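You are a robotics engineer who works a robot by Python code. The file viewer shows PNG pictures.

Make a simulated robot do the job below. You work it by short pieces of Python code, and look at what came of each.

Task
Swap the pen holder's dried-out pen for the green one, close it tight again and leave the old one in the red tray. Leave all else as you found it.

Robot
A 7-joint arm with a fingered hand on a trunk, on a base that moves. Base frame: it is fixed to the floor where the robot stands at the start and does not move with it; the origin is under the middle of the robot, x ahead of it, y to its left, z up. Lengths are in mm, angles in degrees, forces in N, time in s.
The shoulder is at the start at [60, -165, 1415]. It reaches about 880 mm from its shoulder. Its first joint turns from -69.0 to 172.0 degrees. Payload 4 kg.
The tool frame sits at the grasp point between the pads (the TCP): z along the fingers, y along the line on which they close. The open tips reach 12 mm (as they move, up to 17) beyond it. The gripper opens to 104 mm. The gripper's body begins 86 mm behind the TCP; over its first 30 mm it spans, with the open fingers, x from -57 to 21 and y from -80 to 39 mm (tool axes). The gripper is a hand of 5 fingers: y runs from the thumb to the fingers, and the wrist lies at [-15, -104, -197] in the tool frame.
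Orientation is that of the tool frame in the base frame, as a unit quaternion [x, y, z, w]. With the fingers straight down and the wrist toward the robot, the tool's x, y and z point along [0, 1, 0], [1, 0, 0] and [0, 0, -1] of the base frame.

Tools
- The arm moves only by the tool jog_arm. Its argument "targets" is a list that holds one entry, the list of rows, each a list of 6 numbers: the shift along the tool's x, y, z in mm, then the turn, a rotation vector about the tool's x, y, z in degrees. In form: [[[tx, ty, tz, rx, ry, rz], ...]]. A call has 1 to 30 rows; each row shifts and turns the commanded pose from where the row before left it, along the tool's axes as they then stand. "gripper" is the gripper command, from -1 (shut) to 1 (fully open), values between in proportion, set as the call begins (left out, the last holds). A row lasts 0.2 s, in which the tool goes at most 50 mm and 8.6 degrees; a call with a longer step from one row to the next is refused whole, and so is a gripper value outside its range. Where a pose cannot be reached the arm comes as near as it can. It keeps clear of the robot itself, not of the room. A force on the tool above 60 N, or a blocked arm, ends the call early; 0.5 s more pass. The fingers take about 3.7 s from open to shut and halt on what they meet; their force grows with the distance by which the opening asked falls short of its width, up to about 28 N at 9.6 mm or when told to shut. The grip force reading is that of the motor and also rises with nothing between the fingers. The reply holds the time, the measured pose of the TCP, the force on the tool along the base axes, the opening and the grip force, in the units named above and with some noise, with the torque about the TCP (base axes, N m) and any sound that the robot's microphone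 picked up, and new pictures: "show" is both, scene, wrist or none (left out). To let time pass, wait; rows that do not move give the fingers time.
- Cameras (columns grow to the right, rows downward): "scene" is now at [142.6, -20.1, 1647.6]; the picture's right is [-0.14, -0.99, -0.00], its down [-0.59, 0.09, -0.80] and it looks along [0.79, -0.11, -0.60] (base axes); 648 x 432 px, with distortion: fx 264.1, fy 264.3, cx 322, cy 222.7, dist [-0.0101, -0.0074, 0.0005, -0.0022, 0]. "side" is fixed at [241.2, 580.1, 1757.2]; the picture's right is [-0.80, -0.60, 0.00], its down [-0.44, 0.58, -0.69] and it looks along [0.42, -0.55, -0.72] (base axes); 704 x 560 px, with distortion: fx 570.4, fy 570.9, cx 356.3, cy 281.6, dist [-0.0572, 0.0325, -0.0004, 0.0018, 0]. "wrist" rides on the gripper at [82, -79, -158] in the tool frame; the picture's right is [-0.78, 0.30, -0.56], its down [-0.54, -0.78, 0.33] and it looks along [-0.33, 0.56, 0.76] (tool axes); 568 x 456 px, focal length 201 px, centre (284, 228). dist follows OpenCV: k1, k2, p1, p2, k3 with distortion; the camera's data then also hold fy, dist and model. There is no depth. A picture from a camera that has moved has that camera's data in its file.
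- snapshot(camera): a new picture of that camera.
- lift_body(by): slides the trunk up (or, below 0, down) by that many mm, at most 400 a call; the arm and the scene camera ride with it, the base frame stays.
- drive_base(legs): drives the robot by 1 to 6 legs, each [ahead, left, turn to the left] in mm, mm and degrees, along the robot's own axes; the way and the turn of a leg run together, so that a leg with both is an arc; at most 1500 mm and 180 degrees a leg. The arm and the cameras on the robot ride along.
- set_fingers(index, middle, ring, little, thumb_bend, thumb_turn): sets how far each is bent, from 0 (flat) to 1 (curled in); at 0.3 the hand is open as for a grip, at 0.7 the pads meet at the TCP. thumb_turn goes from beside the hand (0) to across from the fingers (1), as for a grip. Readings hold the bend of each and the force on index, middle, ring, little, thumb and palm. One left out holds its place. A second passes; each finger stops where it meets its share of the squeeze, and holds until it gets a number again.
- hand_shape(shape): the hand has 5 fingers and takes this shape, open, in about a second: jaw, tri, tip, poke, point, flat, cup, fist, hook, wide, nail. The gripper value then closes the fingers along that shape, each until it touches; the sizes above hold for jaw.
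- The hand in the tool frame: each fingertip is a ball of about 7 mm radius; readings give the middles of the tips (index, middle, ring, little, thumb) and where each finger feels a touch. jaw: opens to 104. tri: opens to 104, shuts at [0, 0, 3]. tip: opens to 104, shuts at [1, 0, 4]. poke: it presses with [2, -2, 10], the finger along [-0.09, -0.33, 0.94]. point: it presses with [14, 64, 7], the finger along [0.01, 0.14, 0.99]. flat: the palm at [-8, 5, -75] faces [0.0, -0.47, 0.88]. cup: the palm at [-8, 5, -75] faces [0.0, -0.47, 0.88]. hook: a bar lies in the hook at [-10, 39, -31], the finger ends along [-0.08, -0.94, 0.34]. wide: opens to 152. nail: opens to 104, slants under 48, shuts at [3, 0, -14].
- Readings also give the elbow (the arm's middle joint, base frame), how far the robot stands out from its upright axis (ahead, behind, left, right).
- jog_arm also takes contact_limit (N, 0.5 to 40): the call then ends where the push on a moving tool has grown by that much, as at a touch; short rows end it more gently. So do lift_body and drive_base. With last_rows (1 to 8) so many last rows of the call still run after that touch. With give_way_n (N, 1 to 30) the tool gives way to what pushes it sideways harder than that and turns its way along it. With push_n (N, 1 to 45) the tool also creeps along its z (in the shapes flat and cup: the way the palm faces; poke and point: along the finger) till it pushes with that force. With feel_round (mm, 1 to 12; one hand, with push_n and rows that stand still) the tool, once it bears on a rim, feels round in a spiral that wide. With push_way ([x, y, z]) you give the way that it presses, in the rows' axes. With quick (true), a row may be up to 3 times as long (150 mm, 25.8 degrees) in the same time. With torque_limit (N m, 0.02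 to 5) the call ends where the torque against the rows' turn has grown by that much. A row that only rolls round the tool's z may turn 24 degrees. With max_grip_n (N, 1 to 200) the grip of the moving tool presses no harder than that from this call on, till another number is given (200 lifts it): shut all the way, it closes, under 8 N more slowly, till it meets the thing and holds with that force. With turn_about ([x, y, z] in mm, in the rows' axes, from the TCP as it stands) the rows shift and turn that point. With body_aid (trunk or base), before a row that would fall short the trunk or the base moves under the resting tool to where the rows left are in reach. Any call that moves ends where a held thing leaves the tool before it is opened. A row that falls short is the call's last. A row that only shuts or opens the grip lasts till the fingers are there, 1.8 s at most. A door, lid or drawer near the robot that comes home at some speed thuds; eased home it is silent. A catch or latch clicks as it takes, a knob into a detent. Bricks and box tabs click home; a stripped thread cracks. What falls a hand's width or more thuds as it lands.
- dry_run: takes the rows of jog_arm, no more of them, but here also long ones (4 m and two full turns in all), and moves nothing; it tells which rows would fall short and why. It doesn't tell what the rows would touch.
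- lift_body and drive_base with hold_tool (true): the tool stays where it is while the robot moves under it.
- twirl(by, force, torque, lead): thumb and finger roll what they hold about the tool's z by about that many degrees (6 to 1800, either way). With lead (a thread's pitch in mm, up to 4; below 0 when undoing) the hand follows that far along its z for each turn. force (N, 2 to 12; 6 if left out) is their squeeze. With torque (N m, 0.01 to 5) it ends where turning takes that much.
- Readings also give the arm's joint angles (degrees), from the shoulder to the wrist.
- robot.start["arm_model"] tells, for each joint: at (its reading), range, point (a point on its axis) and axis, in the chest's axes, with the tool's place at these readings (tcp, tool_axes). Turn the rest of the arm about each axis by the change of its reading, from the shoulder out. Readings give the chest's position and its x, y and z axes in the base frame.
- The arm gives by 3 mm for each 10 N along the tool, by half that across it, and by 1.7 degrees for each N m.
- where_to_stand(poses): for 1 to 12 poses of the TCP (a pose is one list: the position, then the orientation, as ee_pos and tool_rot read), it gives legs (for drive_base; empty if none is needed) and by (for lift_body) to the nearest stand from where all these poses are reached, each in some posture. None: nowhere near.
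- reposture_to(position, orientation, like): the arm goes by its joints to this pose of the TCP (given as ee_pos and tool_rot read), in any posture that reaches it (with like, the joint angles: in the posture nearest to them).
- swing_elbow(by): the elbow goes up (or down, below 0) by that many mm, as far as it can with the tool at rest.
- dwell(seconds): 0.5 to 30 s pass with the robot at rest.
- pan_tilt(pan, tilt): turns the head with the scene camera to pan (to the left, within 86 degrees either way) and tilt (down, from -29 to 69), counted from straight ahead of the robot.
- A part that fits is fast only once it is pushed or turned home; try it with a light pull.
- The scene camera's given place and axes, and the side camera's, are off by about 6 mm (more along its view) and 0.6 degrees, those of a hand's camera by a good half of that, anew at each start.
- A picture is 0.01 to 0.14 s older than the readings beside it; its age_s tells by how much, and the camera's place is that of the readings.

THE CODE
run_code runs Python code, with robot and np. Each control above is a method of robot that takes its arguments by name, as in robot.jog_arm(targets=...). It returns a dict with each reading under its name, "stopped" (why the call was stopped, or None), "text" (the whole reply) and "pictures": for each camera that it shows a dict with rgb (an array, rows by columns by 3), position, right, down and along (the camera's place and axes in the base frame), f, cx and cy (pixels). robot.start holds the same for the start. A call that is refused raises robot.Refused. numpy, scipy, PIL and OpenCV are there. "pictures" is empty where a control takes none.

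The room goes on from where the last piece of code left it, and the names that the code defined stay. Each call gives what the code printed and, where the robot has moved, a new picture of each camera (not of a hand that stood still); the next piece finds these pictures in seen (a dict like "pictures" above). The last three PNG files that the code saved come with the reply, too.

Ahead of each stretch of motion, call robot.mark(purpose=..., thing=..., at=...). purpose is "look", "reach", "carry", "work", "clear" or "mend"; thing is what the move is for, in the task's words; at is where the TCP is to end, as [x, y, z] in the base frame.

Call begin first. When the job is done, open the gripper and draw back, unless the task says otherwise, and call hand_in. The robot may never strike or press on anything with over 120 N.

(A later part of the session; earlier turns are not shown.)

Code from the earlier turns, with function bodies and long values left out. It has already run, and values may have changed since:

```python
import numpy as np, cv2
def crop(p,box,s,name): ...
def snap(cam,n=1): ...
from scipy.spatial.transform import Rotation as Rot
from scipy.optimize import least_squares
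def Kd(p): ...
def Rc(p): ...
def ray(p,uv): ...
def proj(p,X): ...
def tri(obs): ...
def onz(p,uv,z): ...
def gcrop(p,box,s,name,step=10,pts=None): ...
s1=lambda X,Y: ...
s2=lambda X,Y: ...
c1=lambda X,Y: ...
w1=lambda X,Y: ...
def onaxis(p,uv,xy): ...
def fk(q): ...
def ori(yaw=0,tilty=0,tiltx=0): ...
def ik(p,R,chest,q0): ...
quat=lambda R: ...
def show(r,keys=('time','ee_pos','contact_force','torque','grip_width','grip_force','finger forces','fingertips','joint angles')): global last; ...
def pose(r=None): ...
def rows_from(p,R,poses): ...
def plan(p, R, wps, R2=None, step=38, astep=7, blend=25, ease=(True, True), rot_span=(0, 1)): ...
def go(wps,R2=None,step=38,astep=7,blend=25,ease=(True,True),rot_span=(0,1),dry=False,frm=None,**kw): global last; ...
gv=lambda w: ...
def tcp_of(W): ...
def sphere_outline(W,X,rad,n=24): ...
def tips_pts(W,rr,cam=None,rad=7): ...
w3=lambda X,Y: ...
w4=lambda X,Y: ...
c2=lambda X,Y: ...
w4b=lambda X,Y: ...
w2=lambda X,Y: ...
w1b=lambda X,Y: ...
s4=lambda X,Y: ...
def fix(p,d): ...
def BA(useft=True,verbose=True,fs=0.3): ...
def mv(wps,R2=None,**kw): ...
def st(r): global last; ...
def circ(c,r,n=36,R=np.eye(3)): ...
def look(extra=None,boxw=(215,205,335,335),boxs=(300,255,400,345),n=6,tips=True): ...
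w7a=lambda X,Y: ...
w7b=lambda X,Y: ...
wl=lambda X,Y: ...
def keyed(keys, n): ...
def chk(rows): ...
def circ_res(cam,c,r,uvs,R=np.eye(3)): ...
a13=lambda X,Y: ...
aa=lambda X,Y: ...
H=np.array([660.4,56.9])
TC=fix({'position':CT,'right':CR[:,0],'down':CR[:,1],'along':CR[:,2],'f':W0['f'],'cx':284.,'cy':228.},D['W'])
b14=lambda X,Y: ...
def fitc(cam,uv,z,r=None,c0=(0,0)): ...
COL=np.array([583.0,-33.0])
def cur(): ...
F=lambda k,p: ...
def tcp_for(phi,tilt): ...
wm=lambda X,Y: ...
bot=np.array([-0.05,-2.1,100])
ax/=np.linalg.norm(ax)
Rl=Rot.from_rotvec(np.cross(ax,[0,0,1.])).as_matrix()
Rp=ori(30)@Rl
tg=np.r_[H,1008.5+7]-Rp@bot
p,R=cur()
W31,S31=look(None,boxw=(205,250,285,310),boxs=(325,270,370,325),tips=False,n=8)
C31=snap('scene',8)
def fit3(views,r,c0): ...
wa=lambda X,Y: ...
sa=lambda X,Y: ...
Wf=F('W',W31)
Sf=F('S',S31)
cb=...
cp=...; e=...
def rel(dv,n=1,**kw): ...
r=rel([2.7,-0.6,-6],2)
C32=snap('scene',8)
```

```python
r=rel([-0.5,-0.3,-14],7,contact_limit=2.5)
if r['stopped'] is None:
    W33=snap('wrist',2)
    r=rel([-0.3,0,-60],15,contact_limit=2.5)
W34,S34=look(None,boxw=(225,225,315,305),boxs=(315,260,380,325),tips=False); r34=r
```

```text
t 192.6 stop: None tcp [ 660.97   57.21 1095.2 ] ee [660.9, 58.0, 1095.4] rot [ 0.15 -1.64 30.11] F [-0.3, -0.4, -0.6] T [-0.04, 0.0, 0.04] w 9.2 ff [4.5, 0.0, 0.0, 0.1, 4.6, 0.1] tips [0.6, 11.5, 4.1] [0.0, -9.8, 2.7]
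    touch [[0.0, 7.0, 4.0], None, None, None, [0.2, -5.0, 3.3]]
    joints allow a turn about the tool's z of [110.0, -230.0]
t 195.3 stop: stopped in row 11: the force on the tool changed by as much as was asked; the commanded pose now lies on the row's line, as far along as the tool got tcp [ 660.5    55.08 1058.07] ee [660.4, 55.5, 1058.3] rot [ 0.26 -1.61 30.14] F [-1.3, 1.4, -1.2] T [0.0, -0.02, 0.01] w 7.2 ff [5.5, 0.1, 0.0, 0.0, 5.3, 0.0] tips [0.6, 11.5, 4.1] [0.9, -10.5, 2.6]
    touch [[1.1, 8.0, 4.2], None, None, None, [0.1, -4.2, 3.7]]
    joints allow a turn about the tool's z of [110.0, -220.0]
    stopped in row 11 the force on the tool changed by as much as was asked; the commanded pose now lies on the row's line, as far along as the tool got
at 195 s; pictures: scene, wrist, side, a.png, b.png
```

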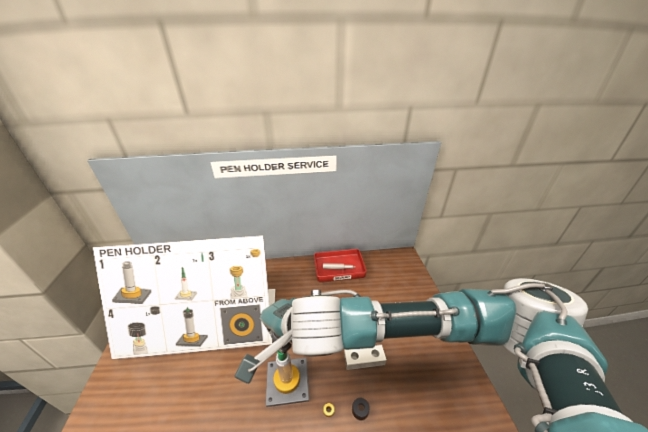

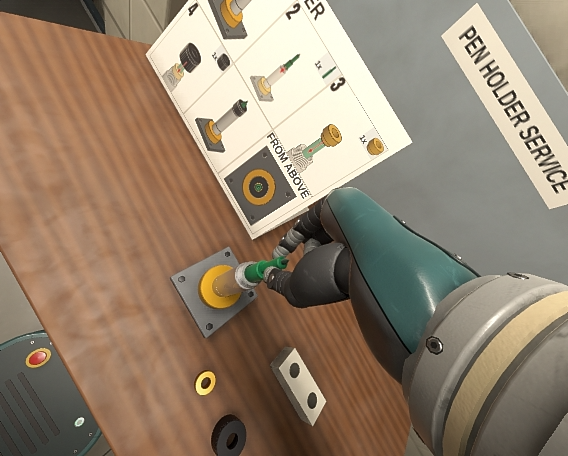

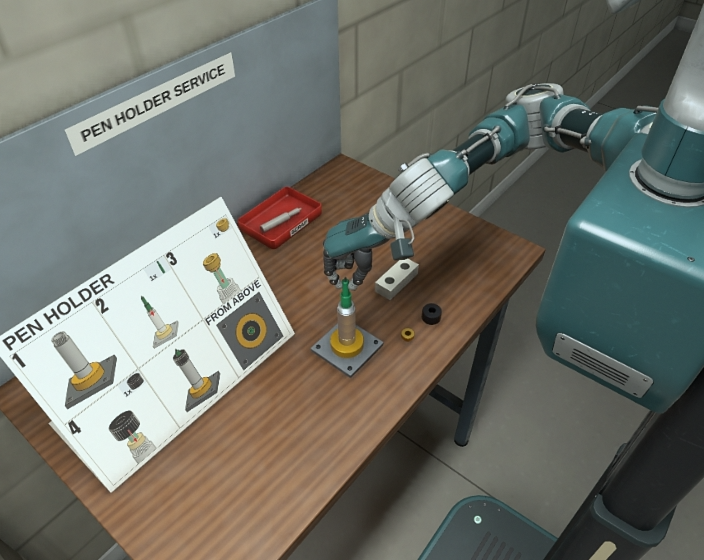

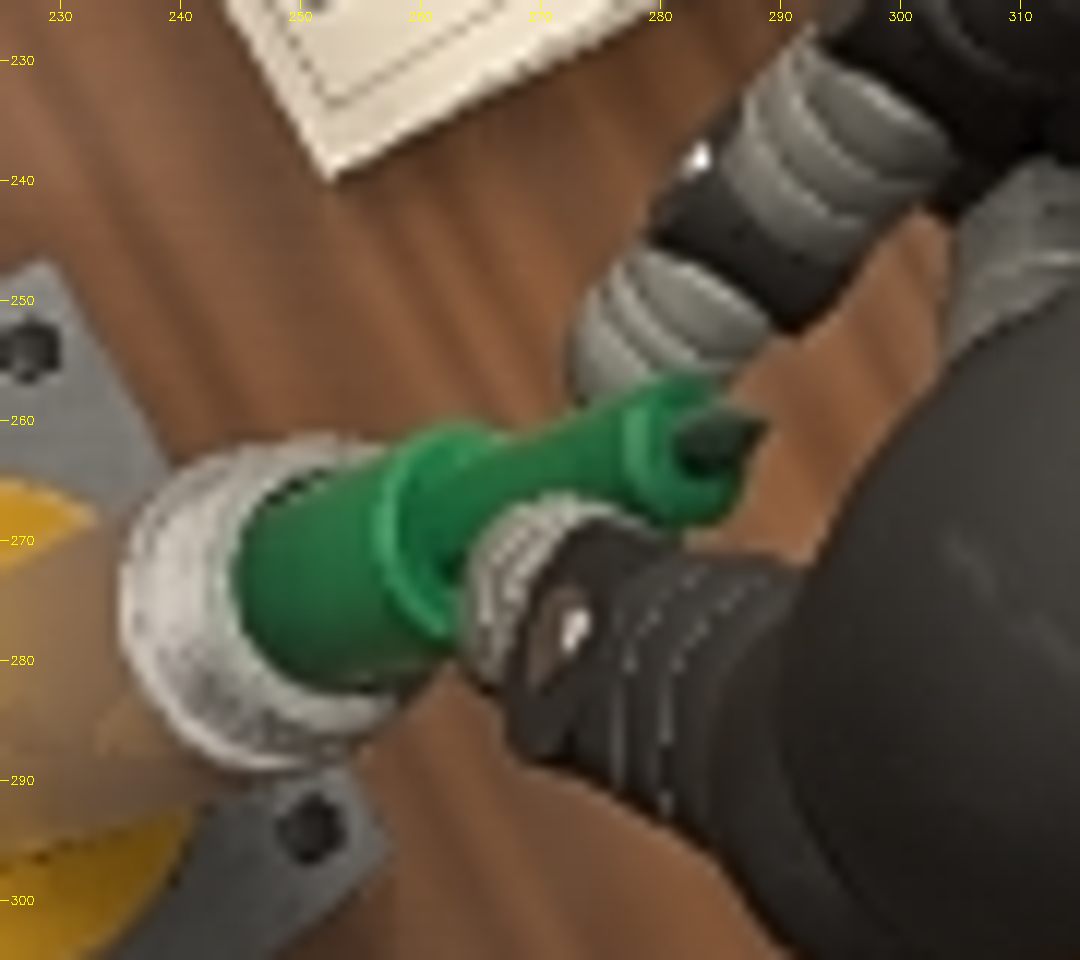

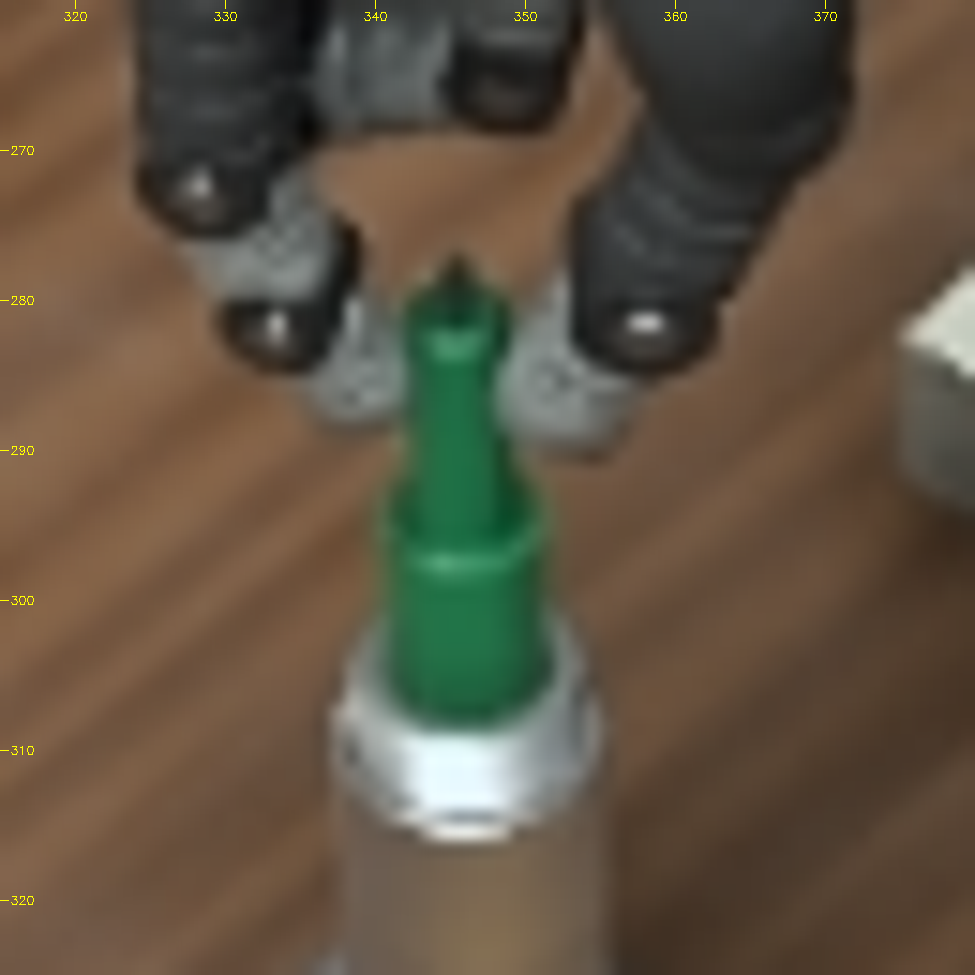

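```python
R=cur()[1]
rows=[list(map(float,np.r_[R.T@np.array(v),0,0,0])) for v in [[-1.1,1.5,-0.5]]+[[0,0,-3.5]]*8+[[0,0,-1.5]]*7]
r=robot.jog_arm(targets=[rows],contact_limit=3.5); st(r)
W35,S35=look(circ([*H,1031.3],6,16),boxw=(240,225,320,305),boxs=(320,275,375,325),tips=False); r35=r
```

```text
t 198.9 stop: stopped in row 15: the force on the tool changed by as much as was asked; the commanded pose now lies on the row's line, as far along as the tool got tcp [ 660.62   57.09 1024.57] ee [661.0, 57.4, 1023.9] rot [ 0.18 -1.67 30.1 ] F [-0.9, 0.4, 1.5] T [0.0, 0.0, -0.02] w 8.8 ff [6.1, 0.1, 0.0, 0.0, 6.5, 0.0] tips [1.0, 11.0, 3.5] [-0.1, -10.8, 3.3]
    touch [[0.2, 7.7, 4.2], None, None, None, [-0.8, -5.0, 2.3]]
    joints allow a turn about the tool's z of [110.0, -220.0]
    stopped in row 15 the force on the tool changed by as much as was asked; the commanded pose now lies on the row's line, as far along as the tool got
at 199 s; pictures: scene, wrist, side, a.png, b.png
```

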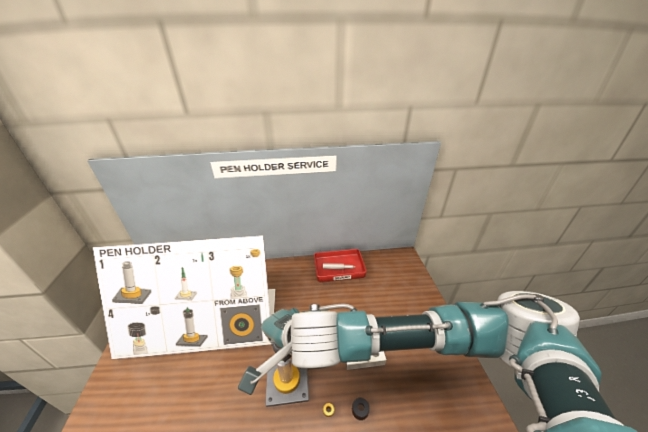

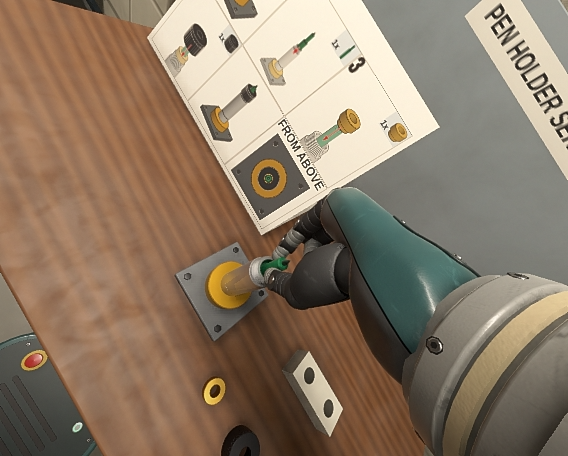

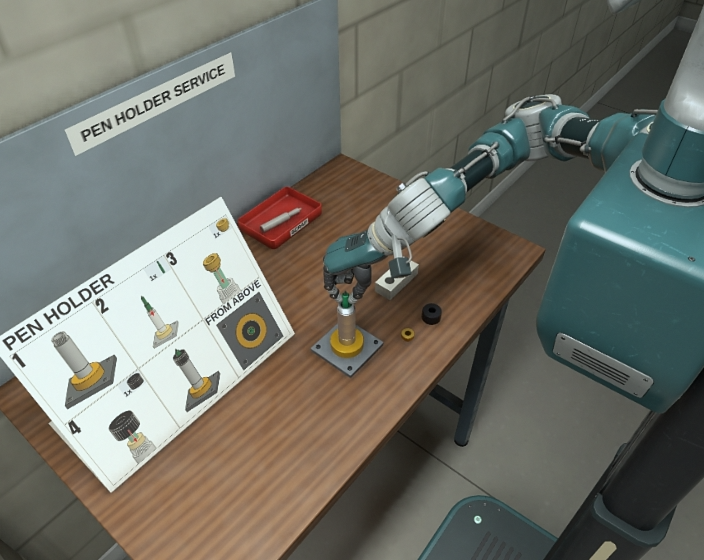

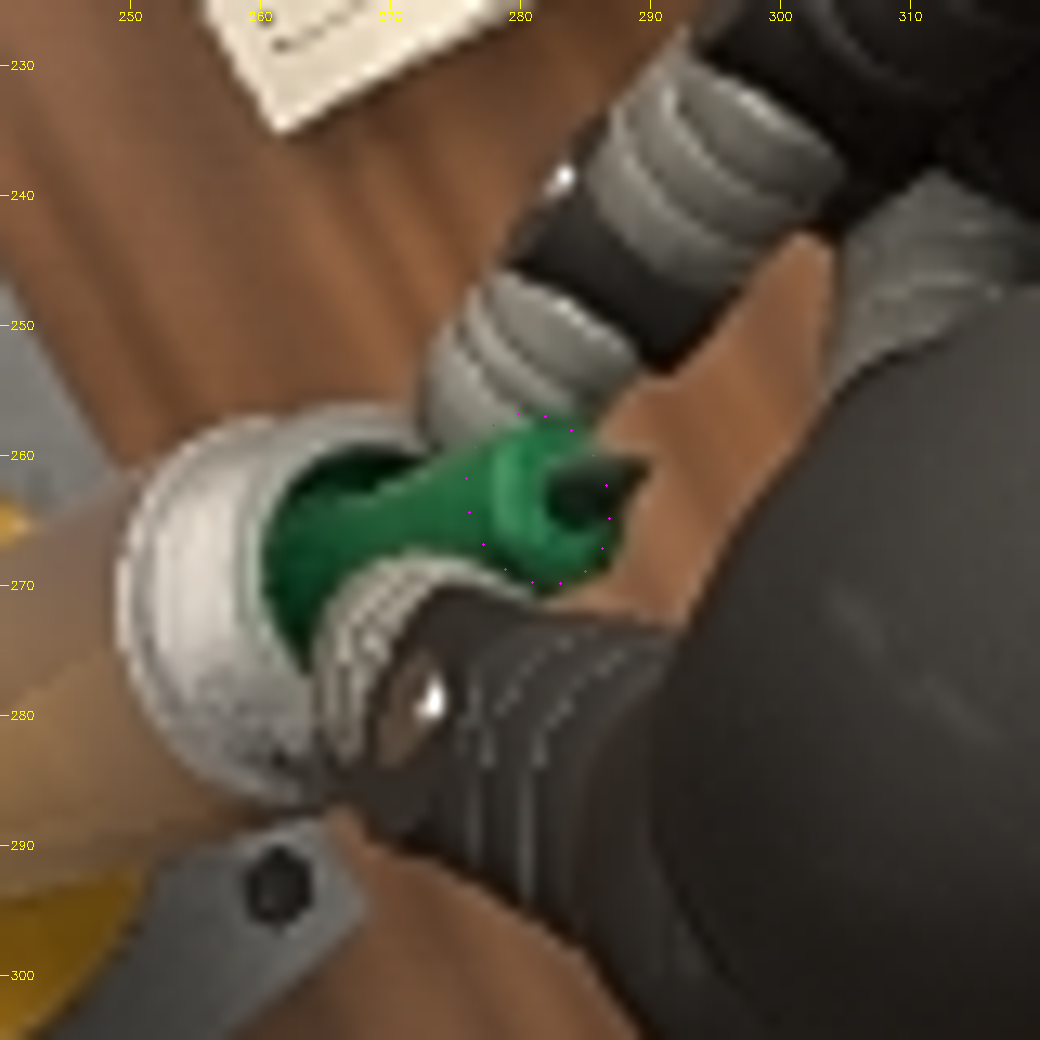

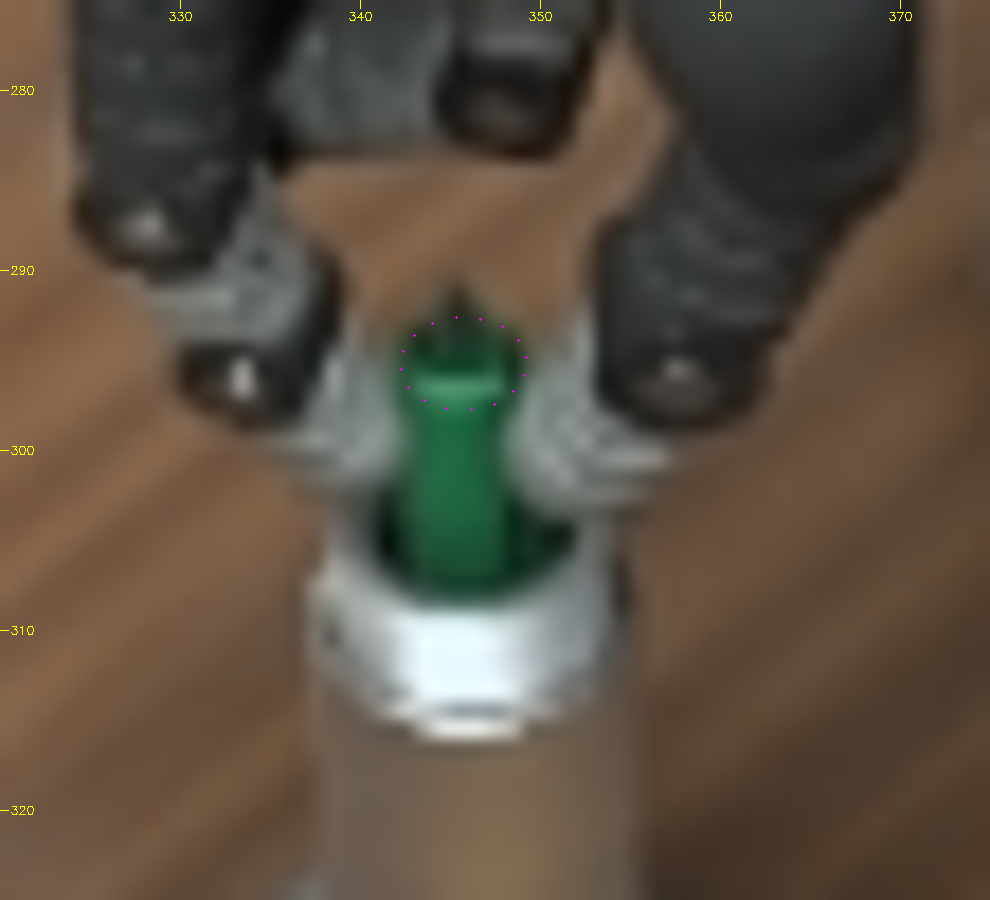

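```python
robot.mark(purpose='clear',thing="green pen",at=[661,57,1068])
r=robot.jog_arm(targets=[[[0]*6]],gripper=gv(36)); st(r)
W36=snap('wrist',6); S36=snap('side',4); r36=r
robot.mark(purpose='reach',thing="pen holder's brass ring",at=[583,-33,896])
p,R=cur()
r=mv([[p[0],p[1],1072],[600,-15,1064],[*COL,985],[*COL,915]],ori(30),step=32,blend=22)
W37,S37=look(circ([*COL,895.4],12.4),boxw=(230,225,310,305),boxs=(375,295,440,360),tips=False); r37=r
gcrop(S37,(325,283,369,323),24,'c.png',step=5)
```

```text
t 200.6 stop: None tcp [ 660.62   56.93 1024.27] ee [661.0, 57.3, 1023.6] rot [ 0.26 -1.67 30.1 ] F [-0.4, 0.2, -0.4] T [0.0, -0.04, 0.02] w 36.2 ff [0.1, 0.0, 0.0, 0.0, 0.0, 0.1] tips [-0.7, 24.4, 4.0] [0.5, -26.0, 3.0]
    mean force [-0.23, -0.14, 0.24]
    joints allow a turn about the tool's z of [110.0, -220.0]
t 203.2 stop: None tcp [585.24 -33.29 914.68] ee [586.4, -32.2, 913.8] rot [-0.12 -0.24 30.15] F [0.7, -0.4, -0.1] T [0.01, 0.01, 0.0] w 36.4 ff [0.0, 0.0, 0.0, 0.0, 0.0, 0.1] tips [-0.7, 24.4, 4.0] [0.5, -26.0, 3.0]
    joints allow a turn about the tool's z of [70.0, -50.0]
at 203 s; pictures: scene, wrist, side, a.png, b.png, c.png
```

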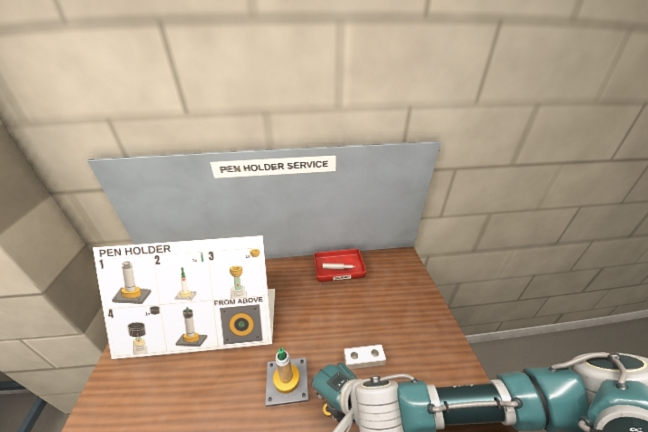

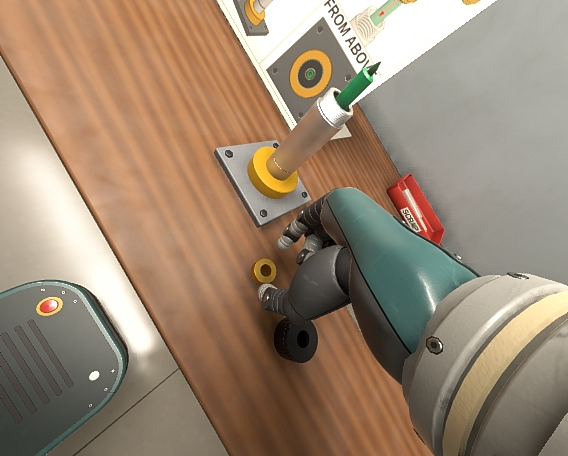

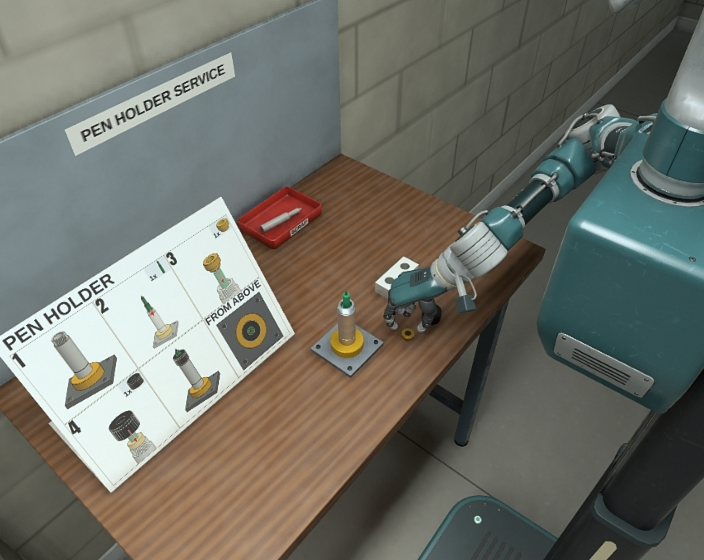

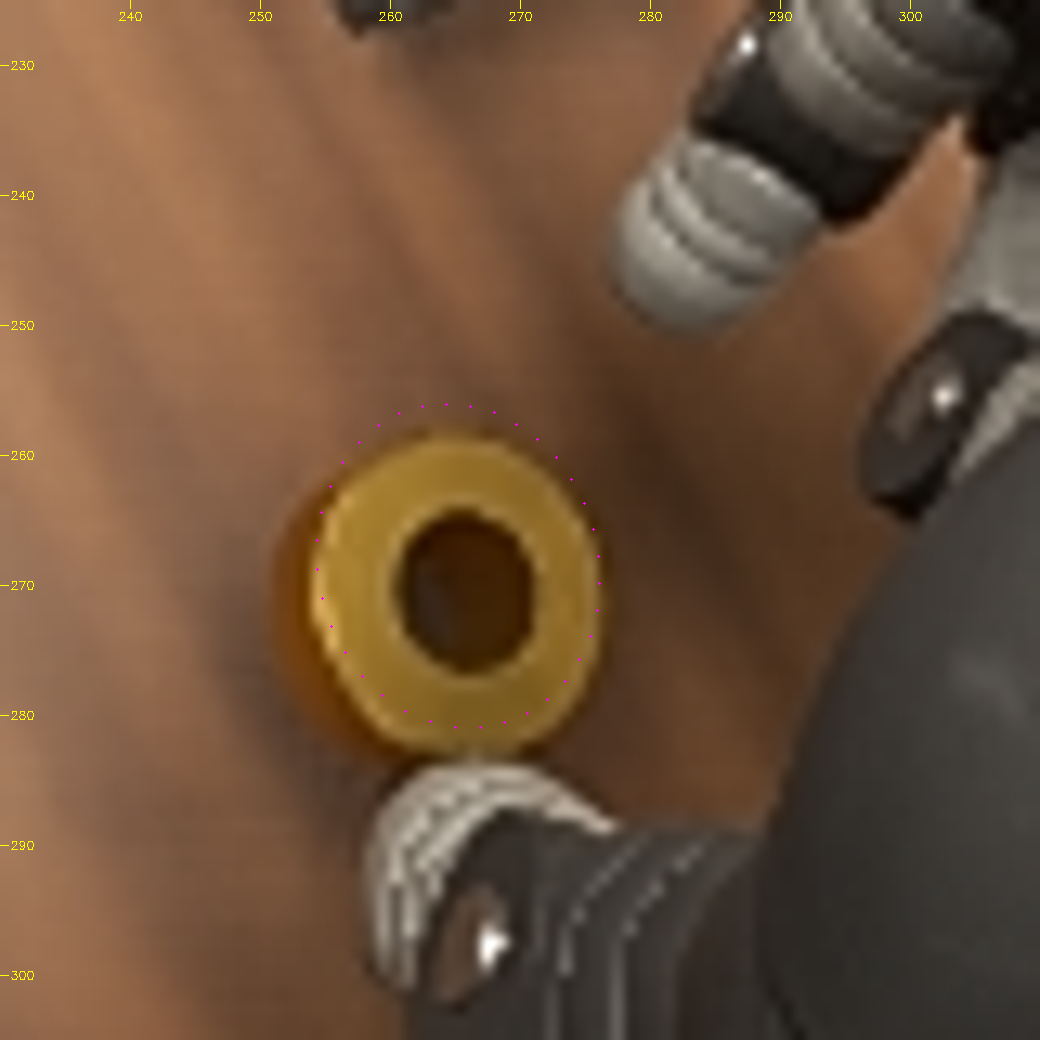

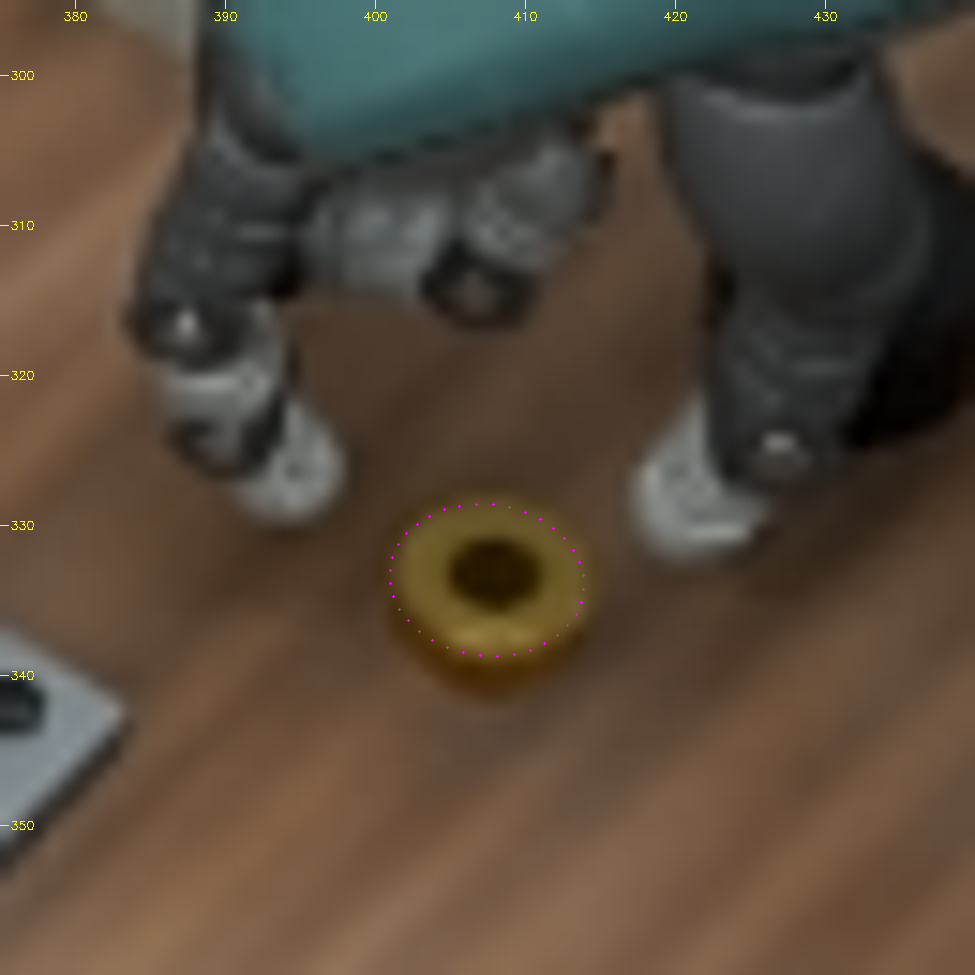

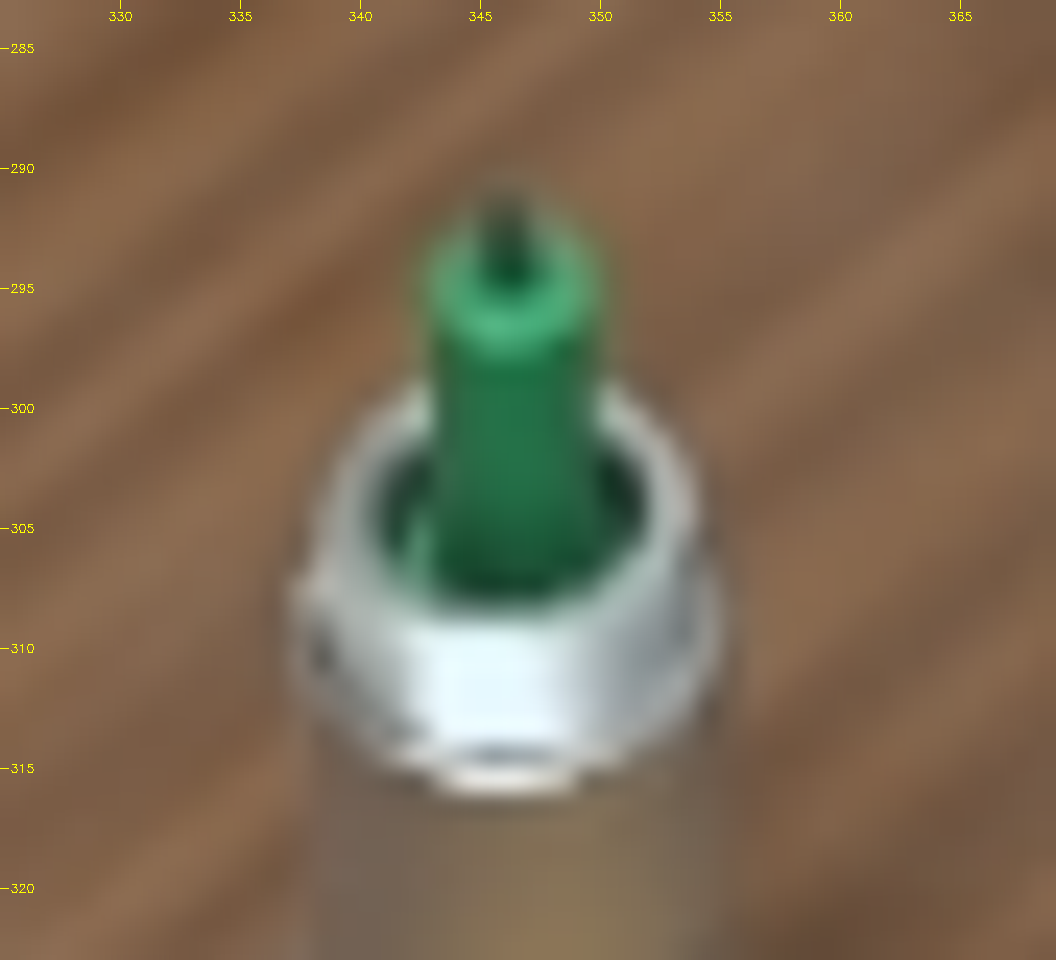

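```python
c=onz(TC,(265.85,270.5),18.9); c0=onz(TC,(277.3,266.1),0); print(c,c0)
dl=c-np.array([0,-0.5,0])
r=robot.jog_arm(targets=[[list(map(float,np.r_[dl[:2]*a,dl[2]*w,0,0,0])) for a,w in ((.5,.25),(.5,.3),(0,.25),(0,.12),(0,.08))]],contact_limit=4); st(r)
W38,S38=look(None,boxw=(240,225,320,305),boxs=(375,305,440,370),tips=False); r38=r
```

```text
[ 1.19 -2.74 18.9 ] [ 0.09 -1.23  0.  ]
t 204.7 stop: None tcp [581.08 -31.63 894.86] ee [581.4, -30.6, 895.0] rot [-0.05 -0.29 30.14] F [0.3, -0.1, -0.3] T [0.0, -0.03, -0.04] w 36.4 ff [0.0, 0.0, 0.0, 0.1, 0.0, 0.0] tips [-0.7, 24.4, 4.0] [0.5, -26.0, 3.0]
    joints allow a turn about the tool's z of [110.0, -50.0]
at 205 s; pictures: scene, wrist, side, a.png, b.png
```

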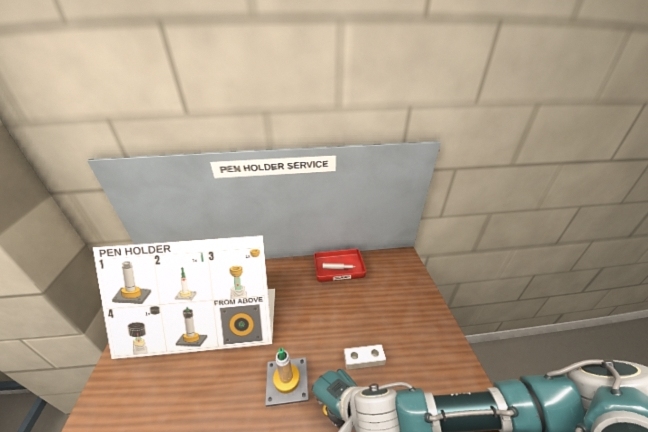

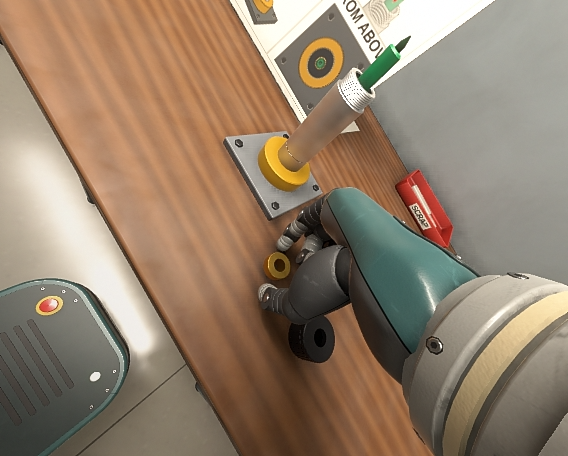

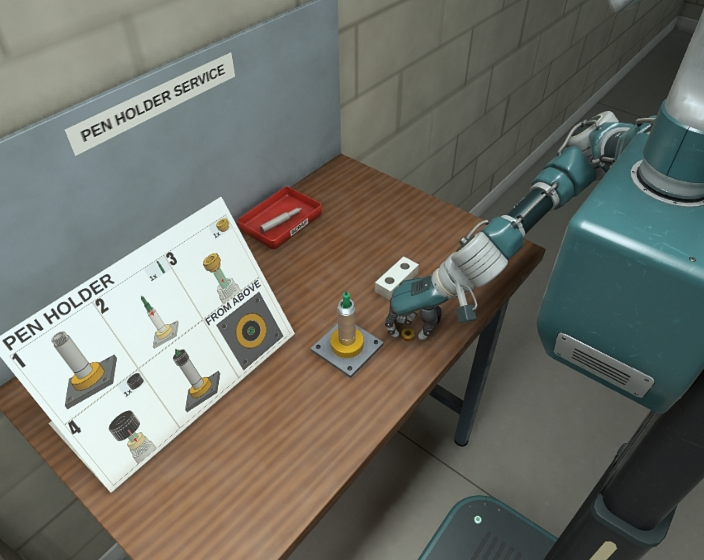

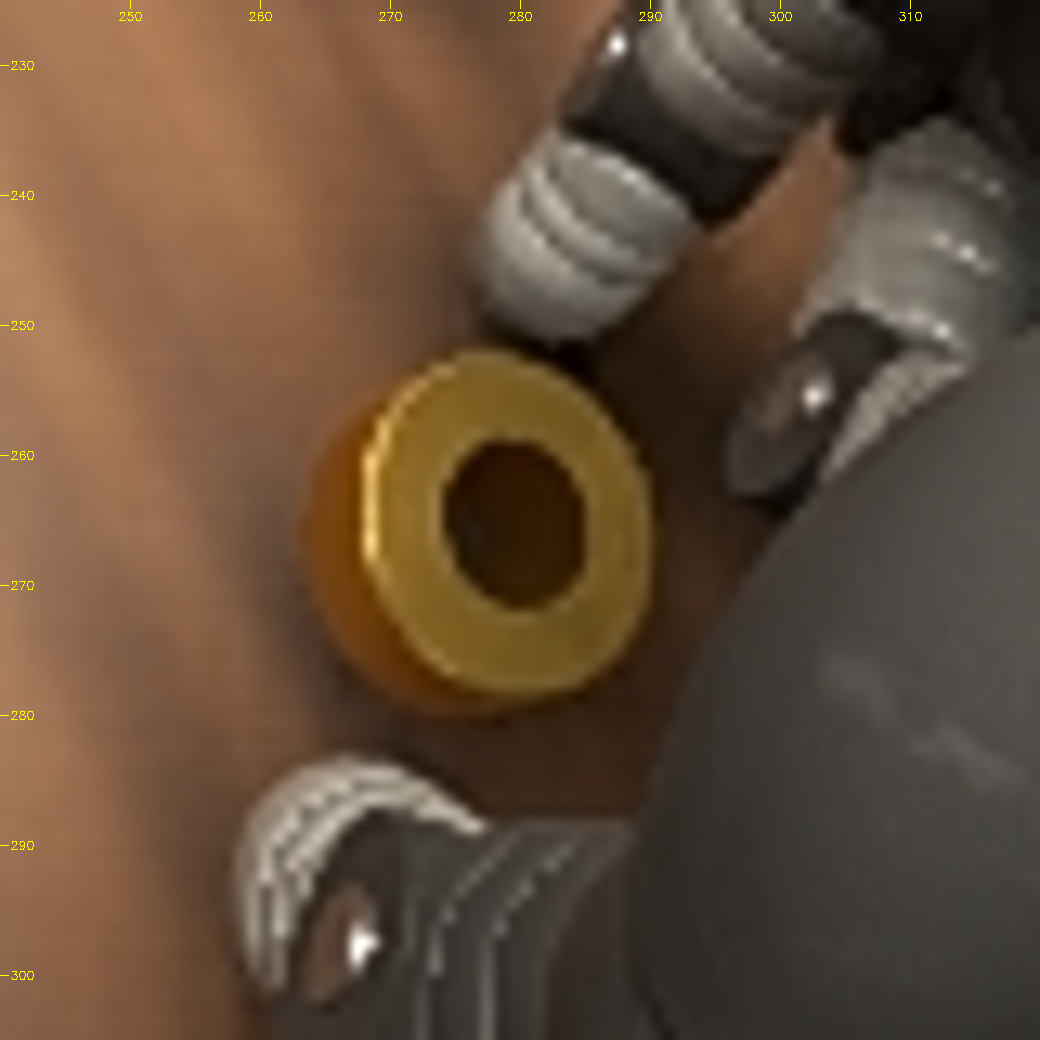

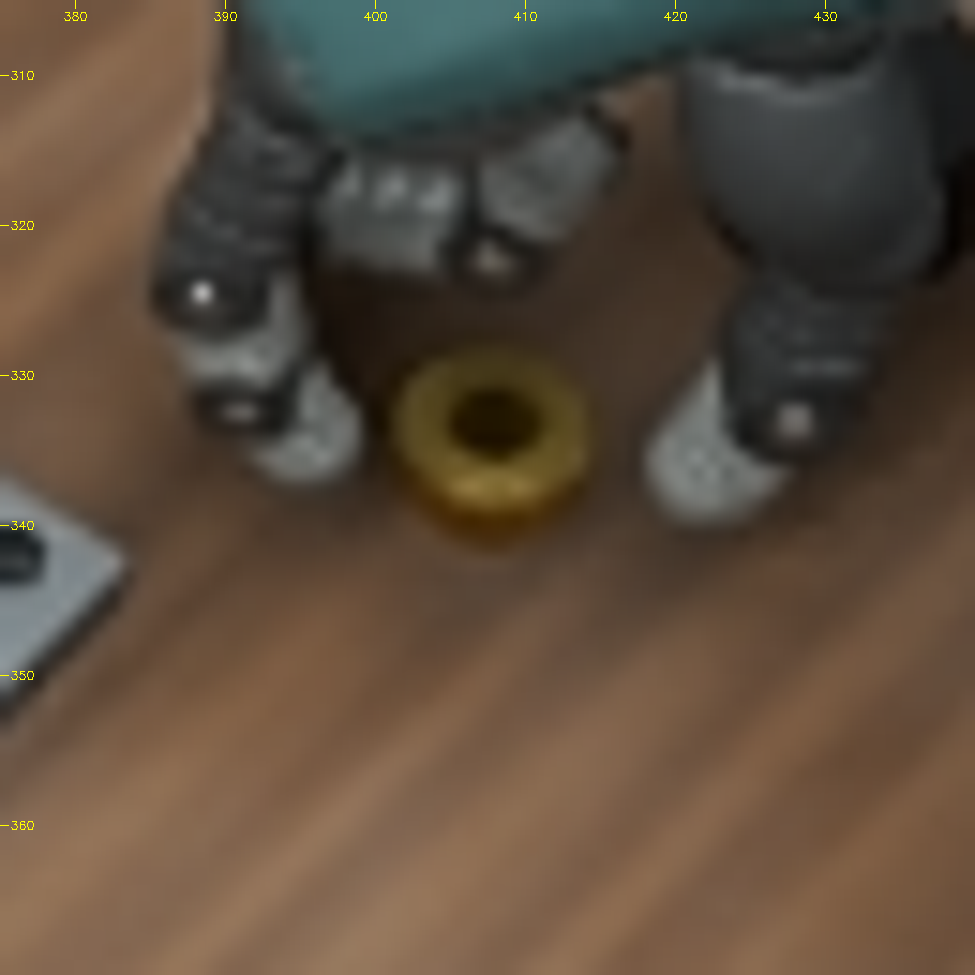

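```python
c=onz(TC,(279.6,265.3),-0.4); print(c)
r=robot.jog_arm(targets=[[[float(c[0])*.9,0.6,-0.4,0,0,0],[0]*6]],gripper=gv(31)); st(r)
Wt=snap('wrist',4); gcrop(Wt,(240,225,320,305),13,'c.png')
r=robot.jog_arm(targets=[[[0]*6]*2],gripper=-1,max_grip_n=8); st(r)
W39,S39=look(None,boxw=(240,225,320,305),boxs=(375,305,440,370),tips=False); r39=r
```

```text
[-1.69  0.46 -0.4 ]
t 205.6 stop: None tcp [581.34 -32.85 895.42] ee [581.4, -32.7, 895.6] rot [-0.08 -0.3  30.14] F [0.5, -0.9, -0.1] T [-0.02, 0.02, 0.01] w 27.7 ff [0.0, 0.0, 0.1, 0.0, 0.1, 0.0] tips [-0.2, 20.4, 4.2] [0.3, -19.1, 3.3]
    joints allow a turn about the tool's z of [110.0, -50.0]
t 207.1 stop: None tcp [581.23 -32.96 895.31] ee [581.3, -32.8, 895.5] rot [-0.09 -0.3  30.14] F [0.1, -0.7, 0.9] T [-0.02, -0.03, -0.05] w 19.2 ff [7.1, 0.0, 0.1, 0.1, 7.1, 0.0] tips [-0.3, 16.8, 3.7] [0.0, -16.5, 3.4]
    mean force [0.26, -0.24, 0.19]
    touch [[0.0, 13.5, 4.1], None, None, None, [0.4, -12.4, 2.8]]
    joints allow a turn about the tool's z of [110.0, -50.0]
at 207 s; pictures: scene, wrist, side, c.png, a.png, b.png
```

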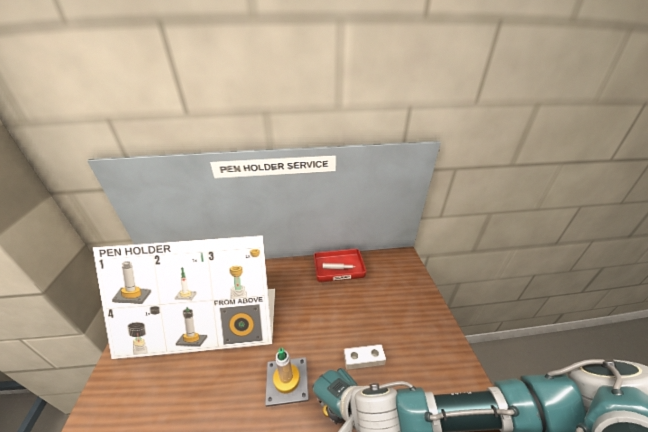

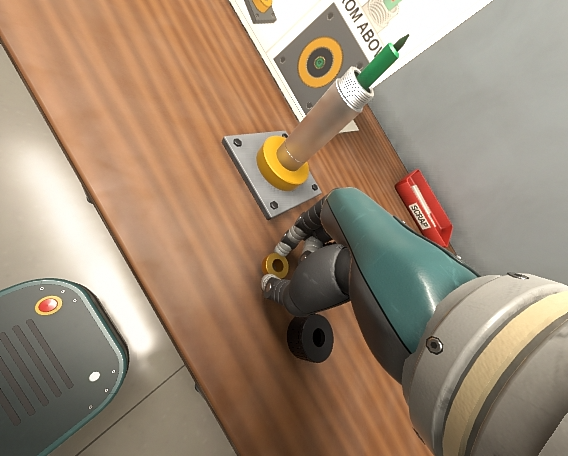

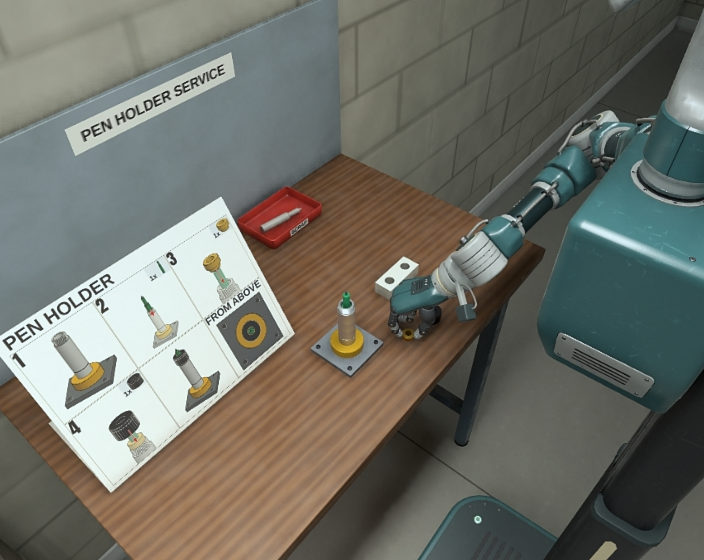

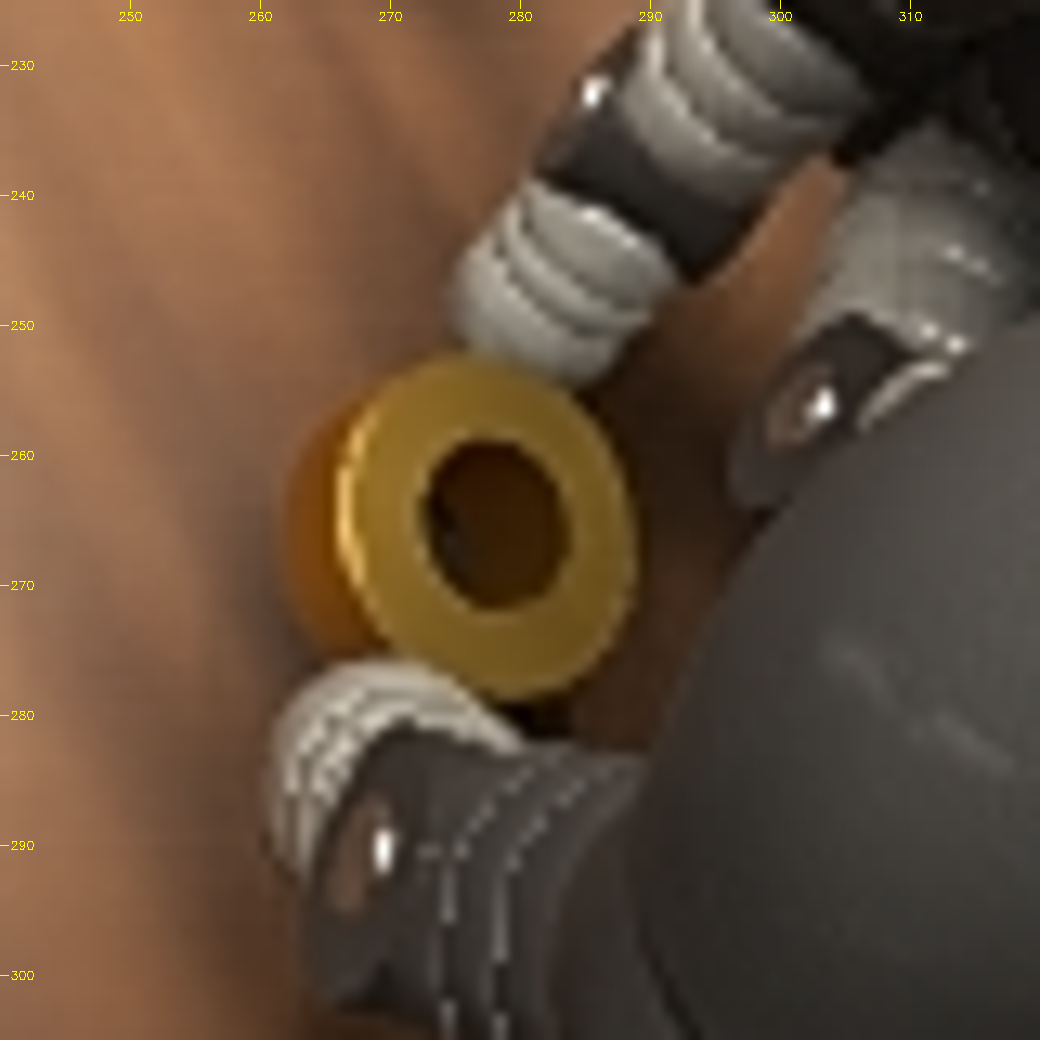

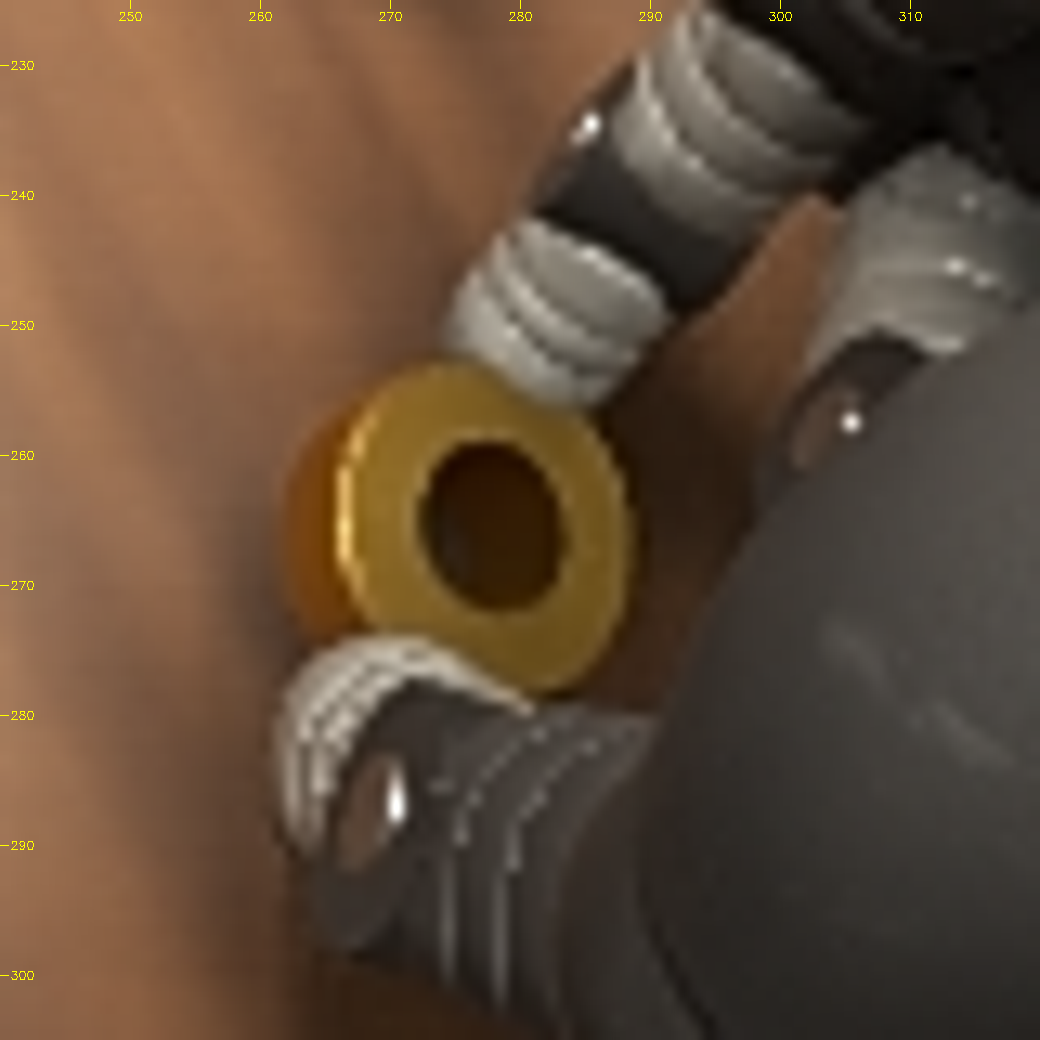

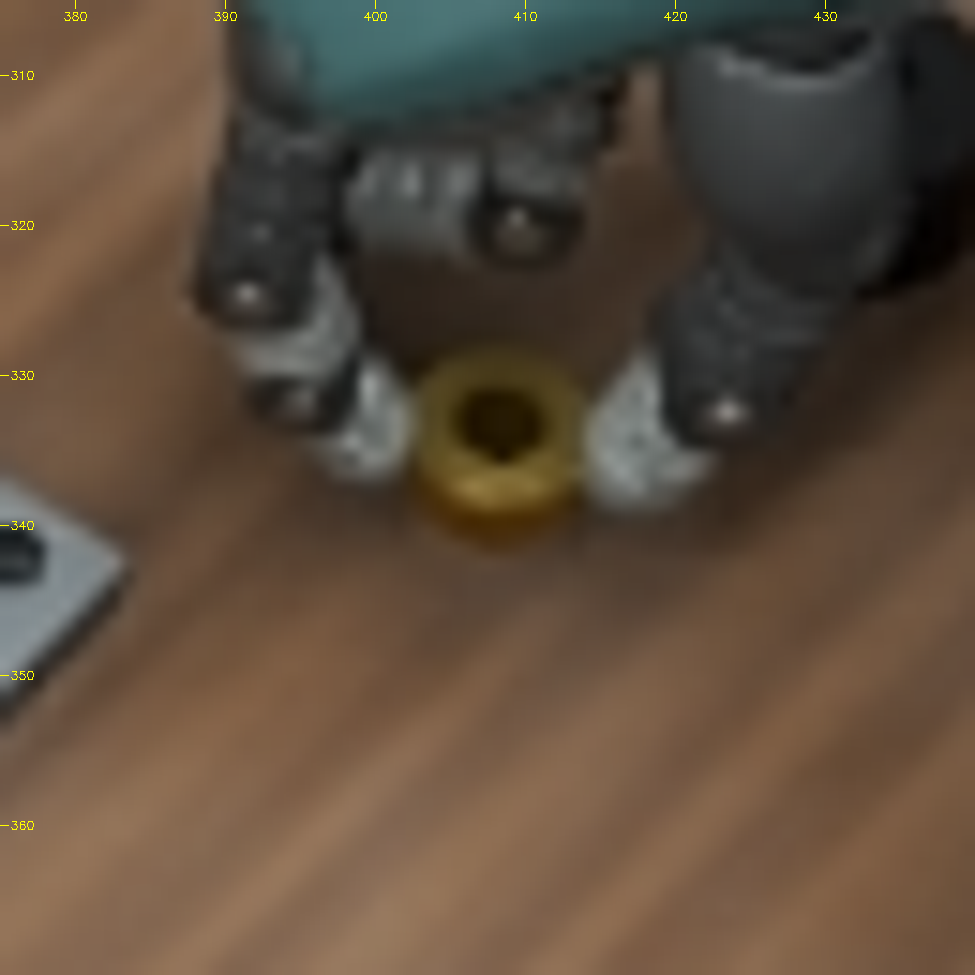

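```python
robot.mark(purpose='carry',thing="pen holder's brass ring",at=[660,57,1017])
p,R=cur()
r=mv([[p[0],p[1],985],[615,5,1076],[*H,1078],[*H,1064]],ori(30),step=28,blend=22)
W40,S40=look(None,boxw=(225,235,305,305),boxs=(320,262,372,322),tips=False,n=8); r40=r
```

```text
t 209.9 stop: None tcp [ 659.73   56.2  1064.87] ee [660.0, 56.9, 1064.2] rot [ 0.11  0.2  30.05] F [-0.4, 0.0, -0.3] T [-0.01, 0.03, 0.02] w 19.4 ff [7.1, 0.1, 0.0, 0.0, 7.1, 0.1] tips [-0.3, 16.8, 3.7] [0.0, -16.5, 3.4]
    touch [[0.2, 11.6, 4.6], None, None, None, [0.6, -12.1, 3.3]]
    joints allow a turn about the tool's z of [110.0, -220.0]
at 210 s; pictures: scene, wrist, side, a.png, b.png
```

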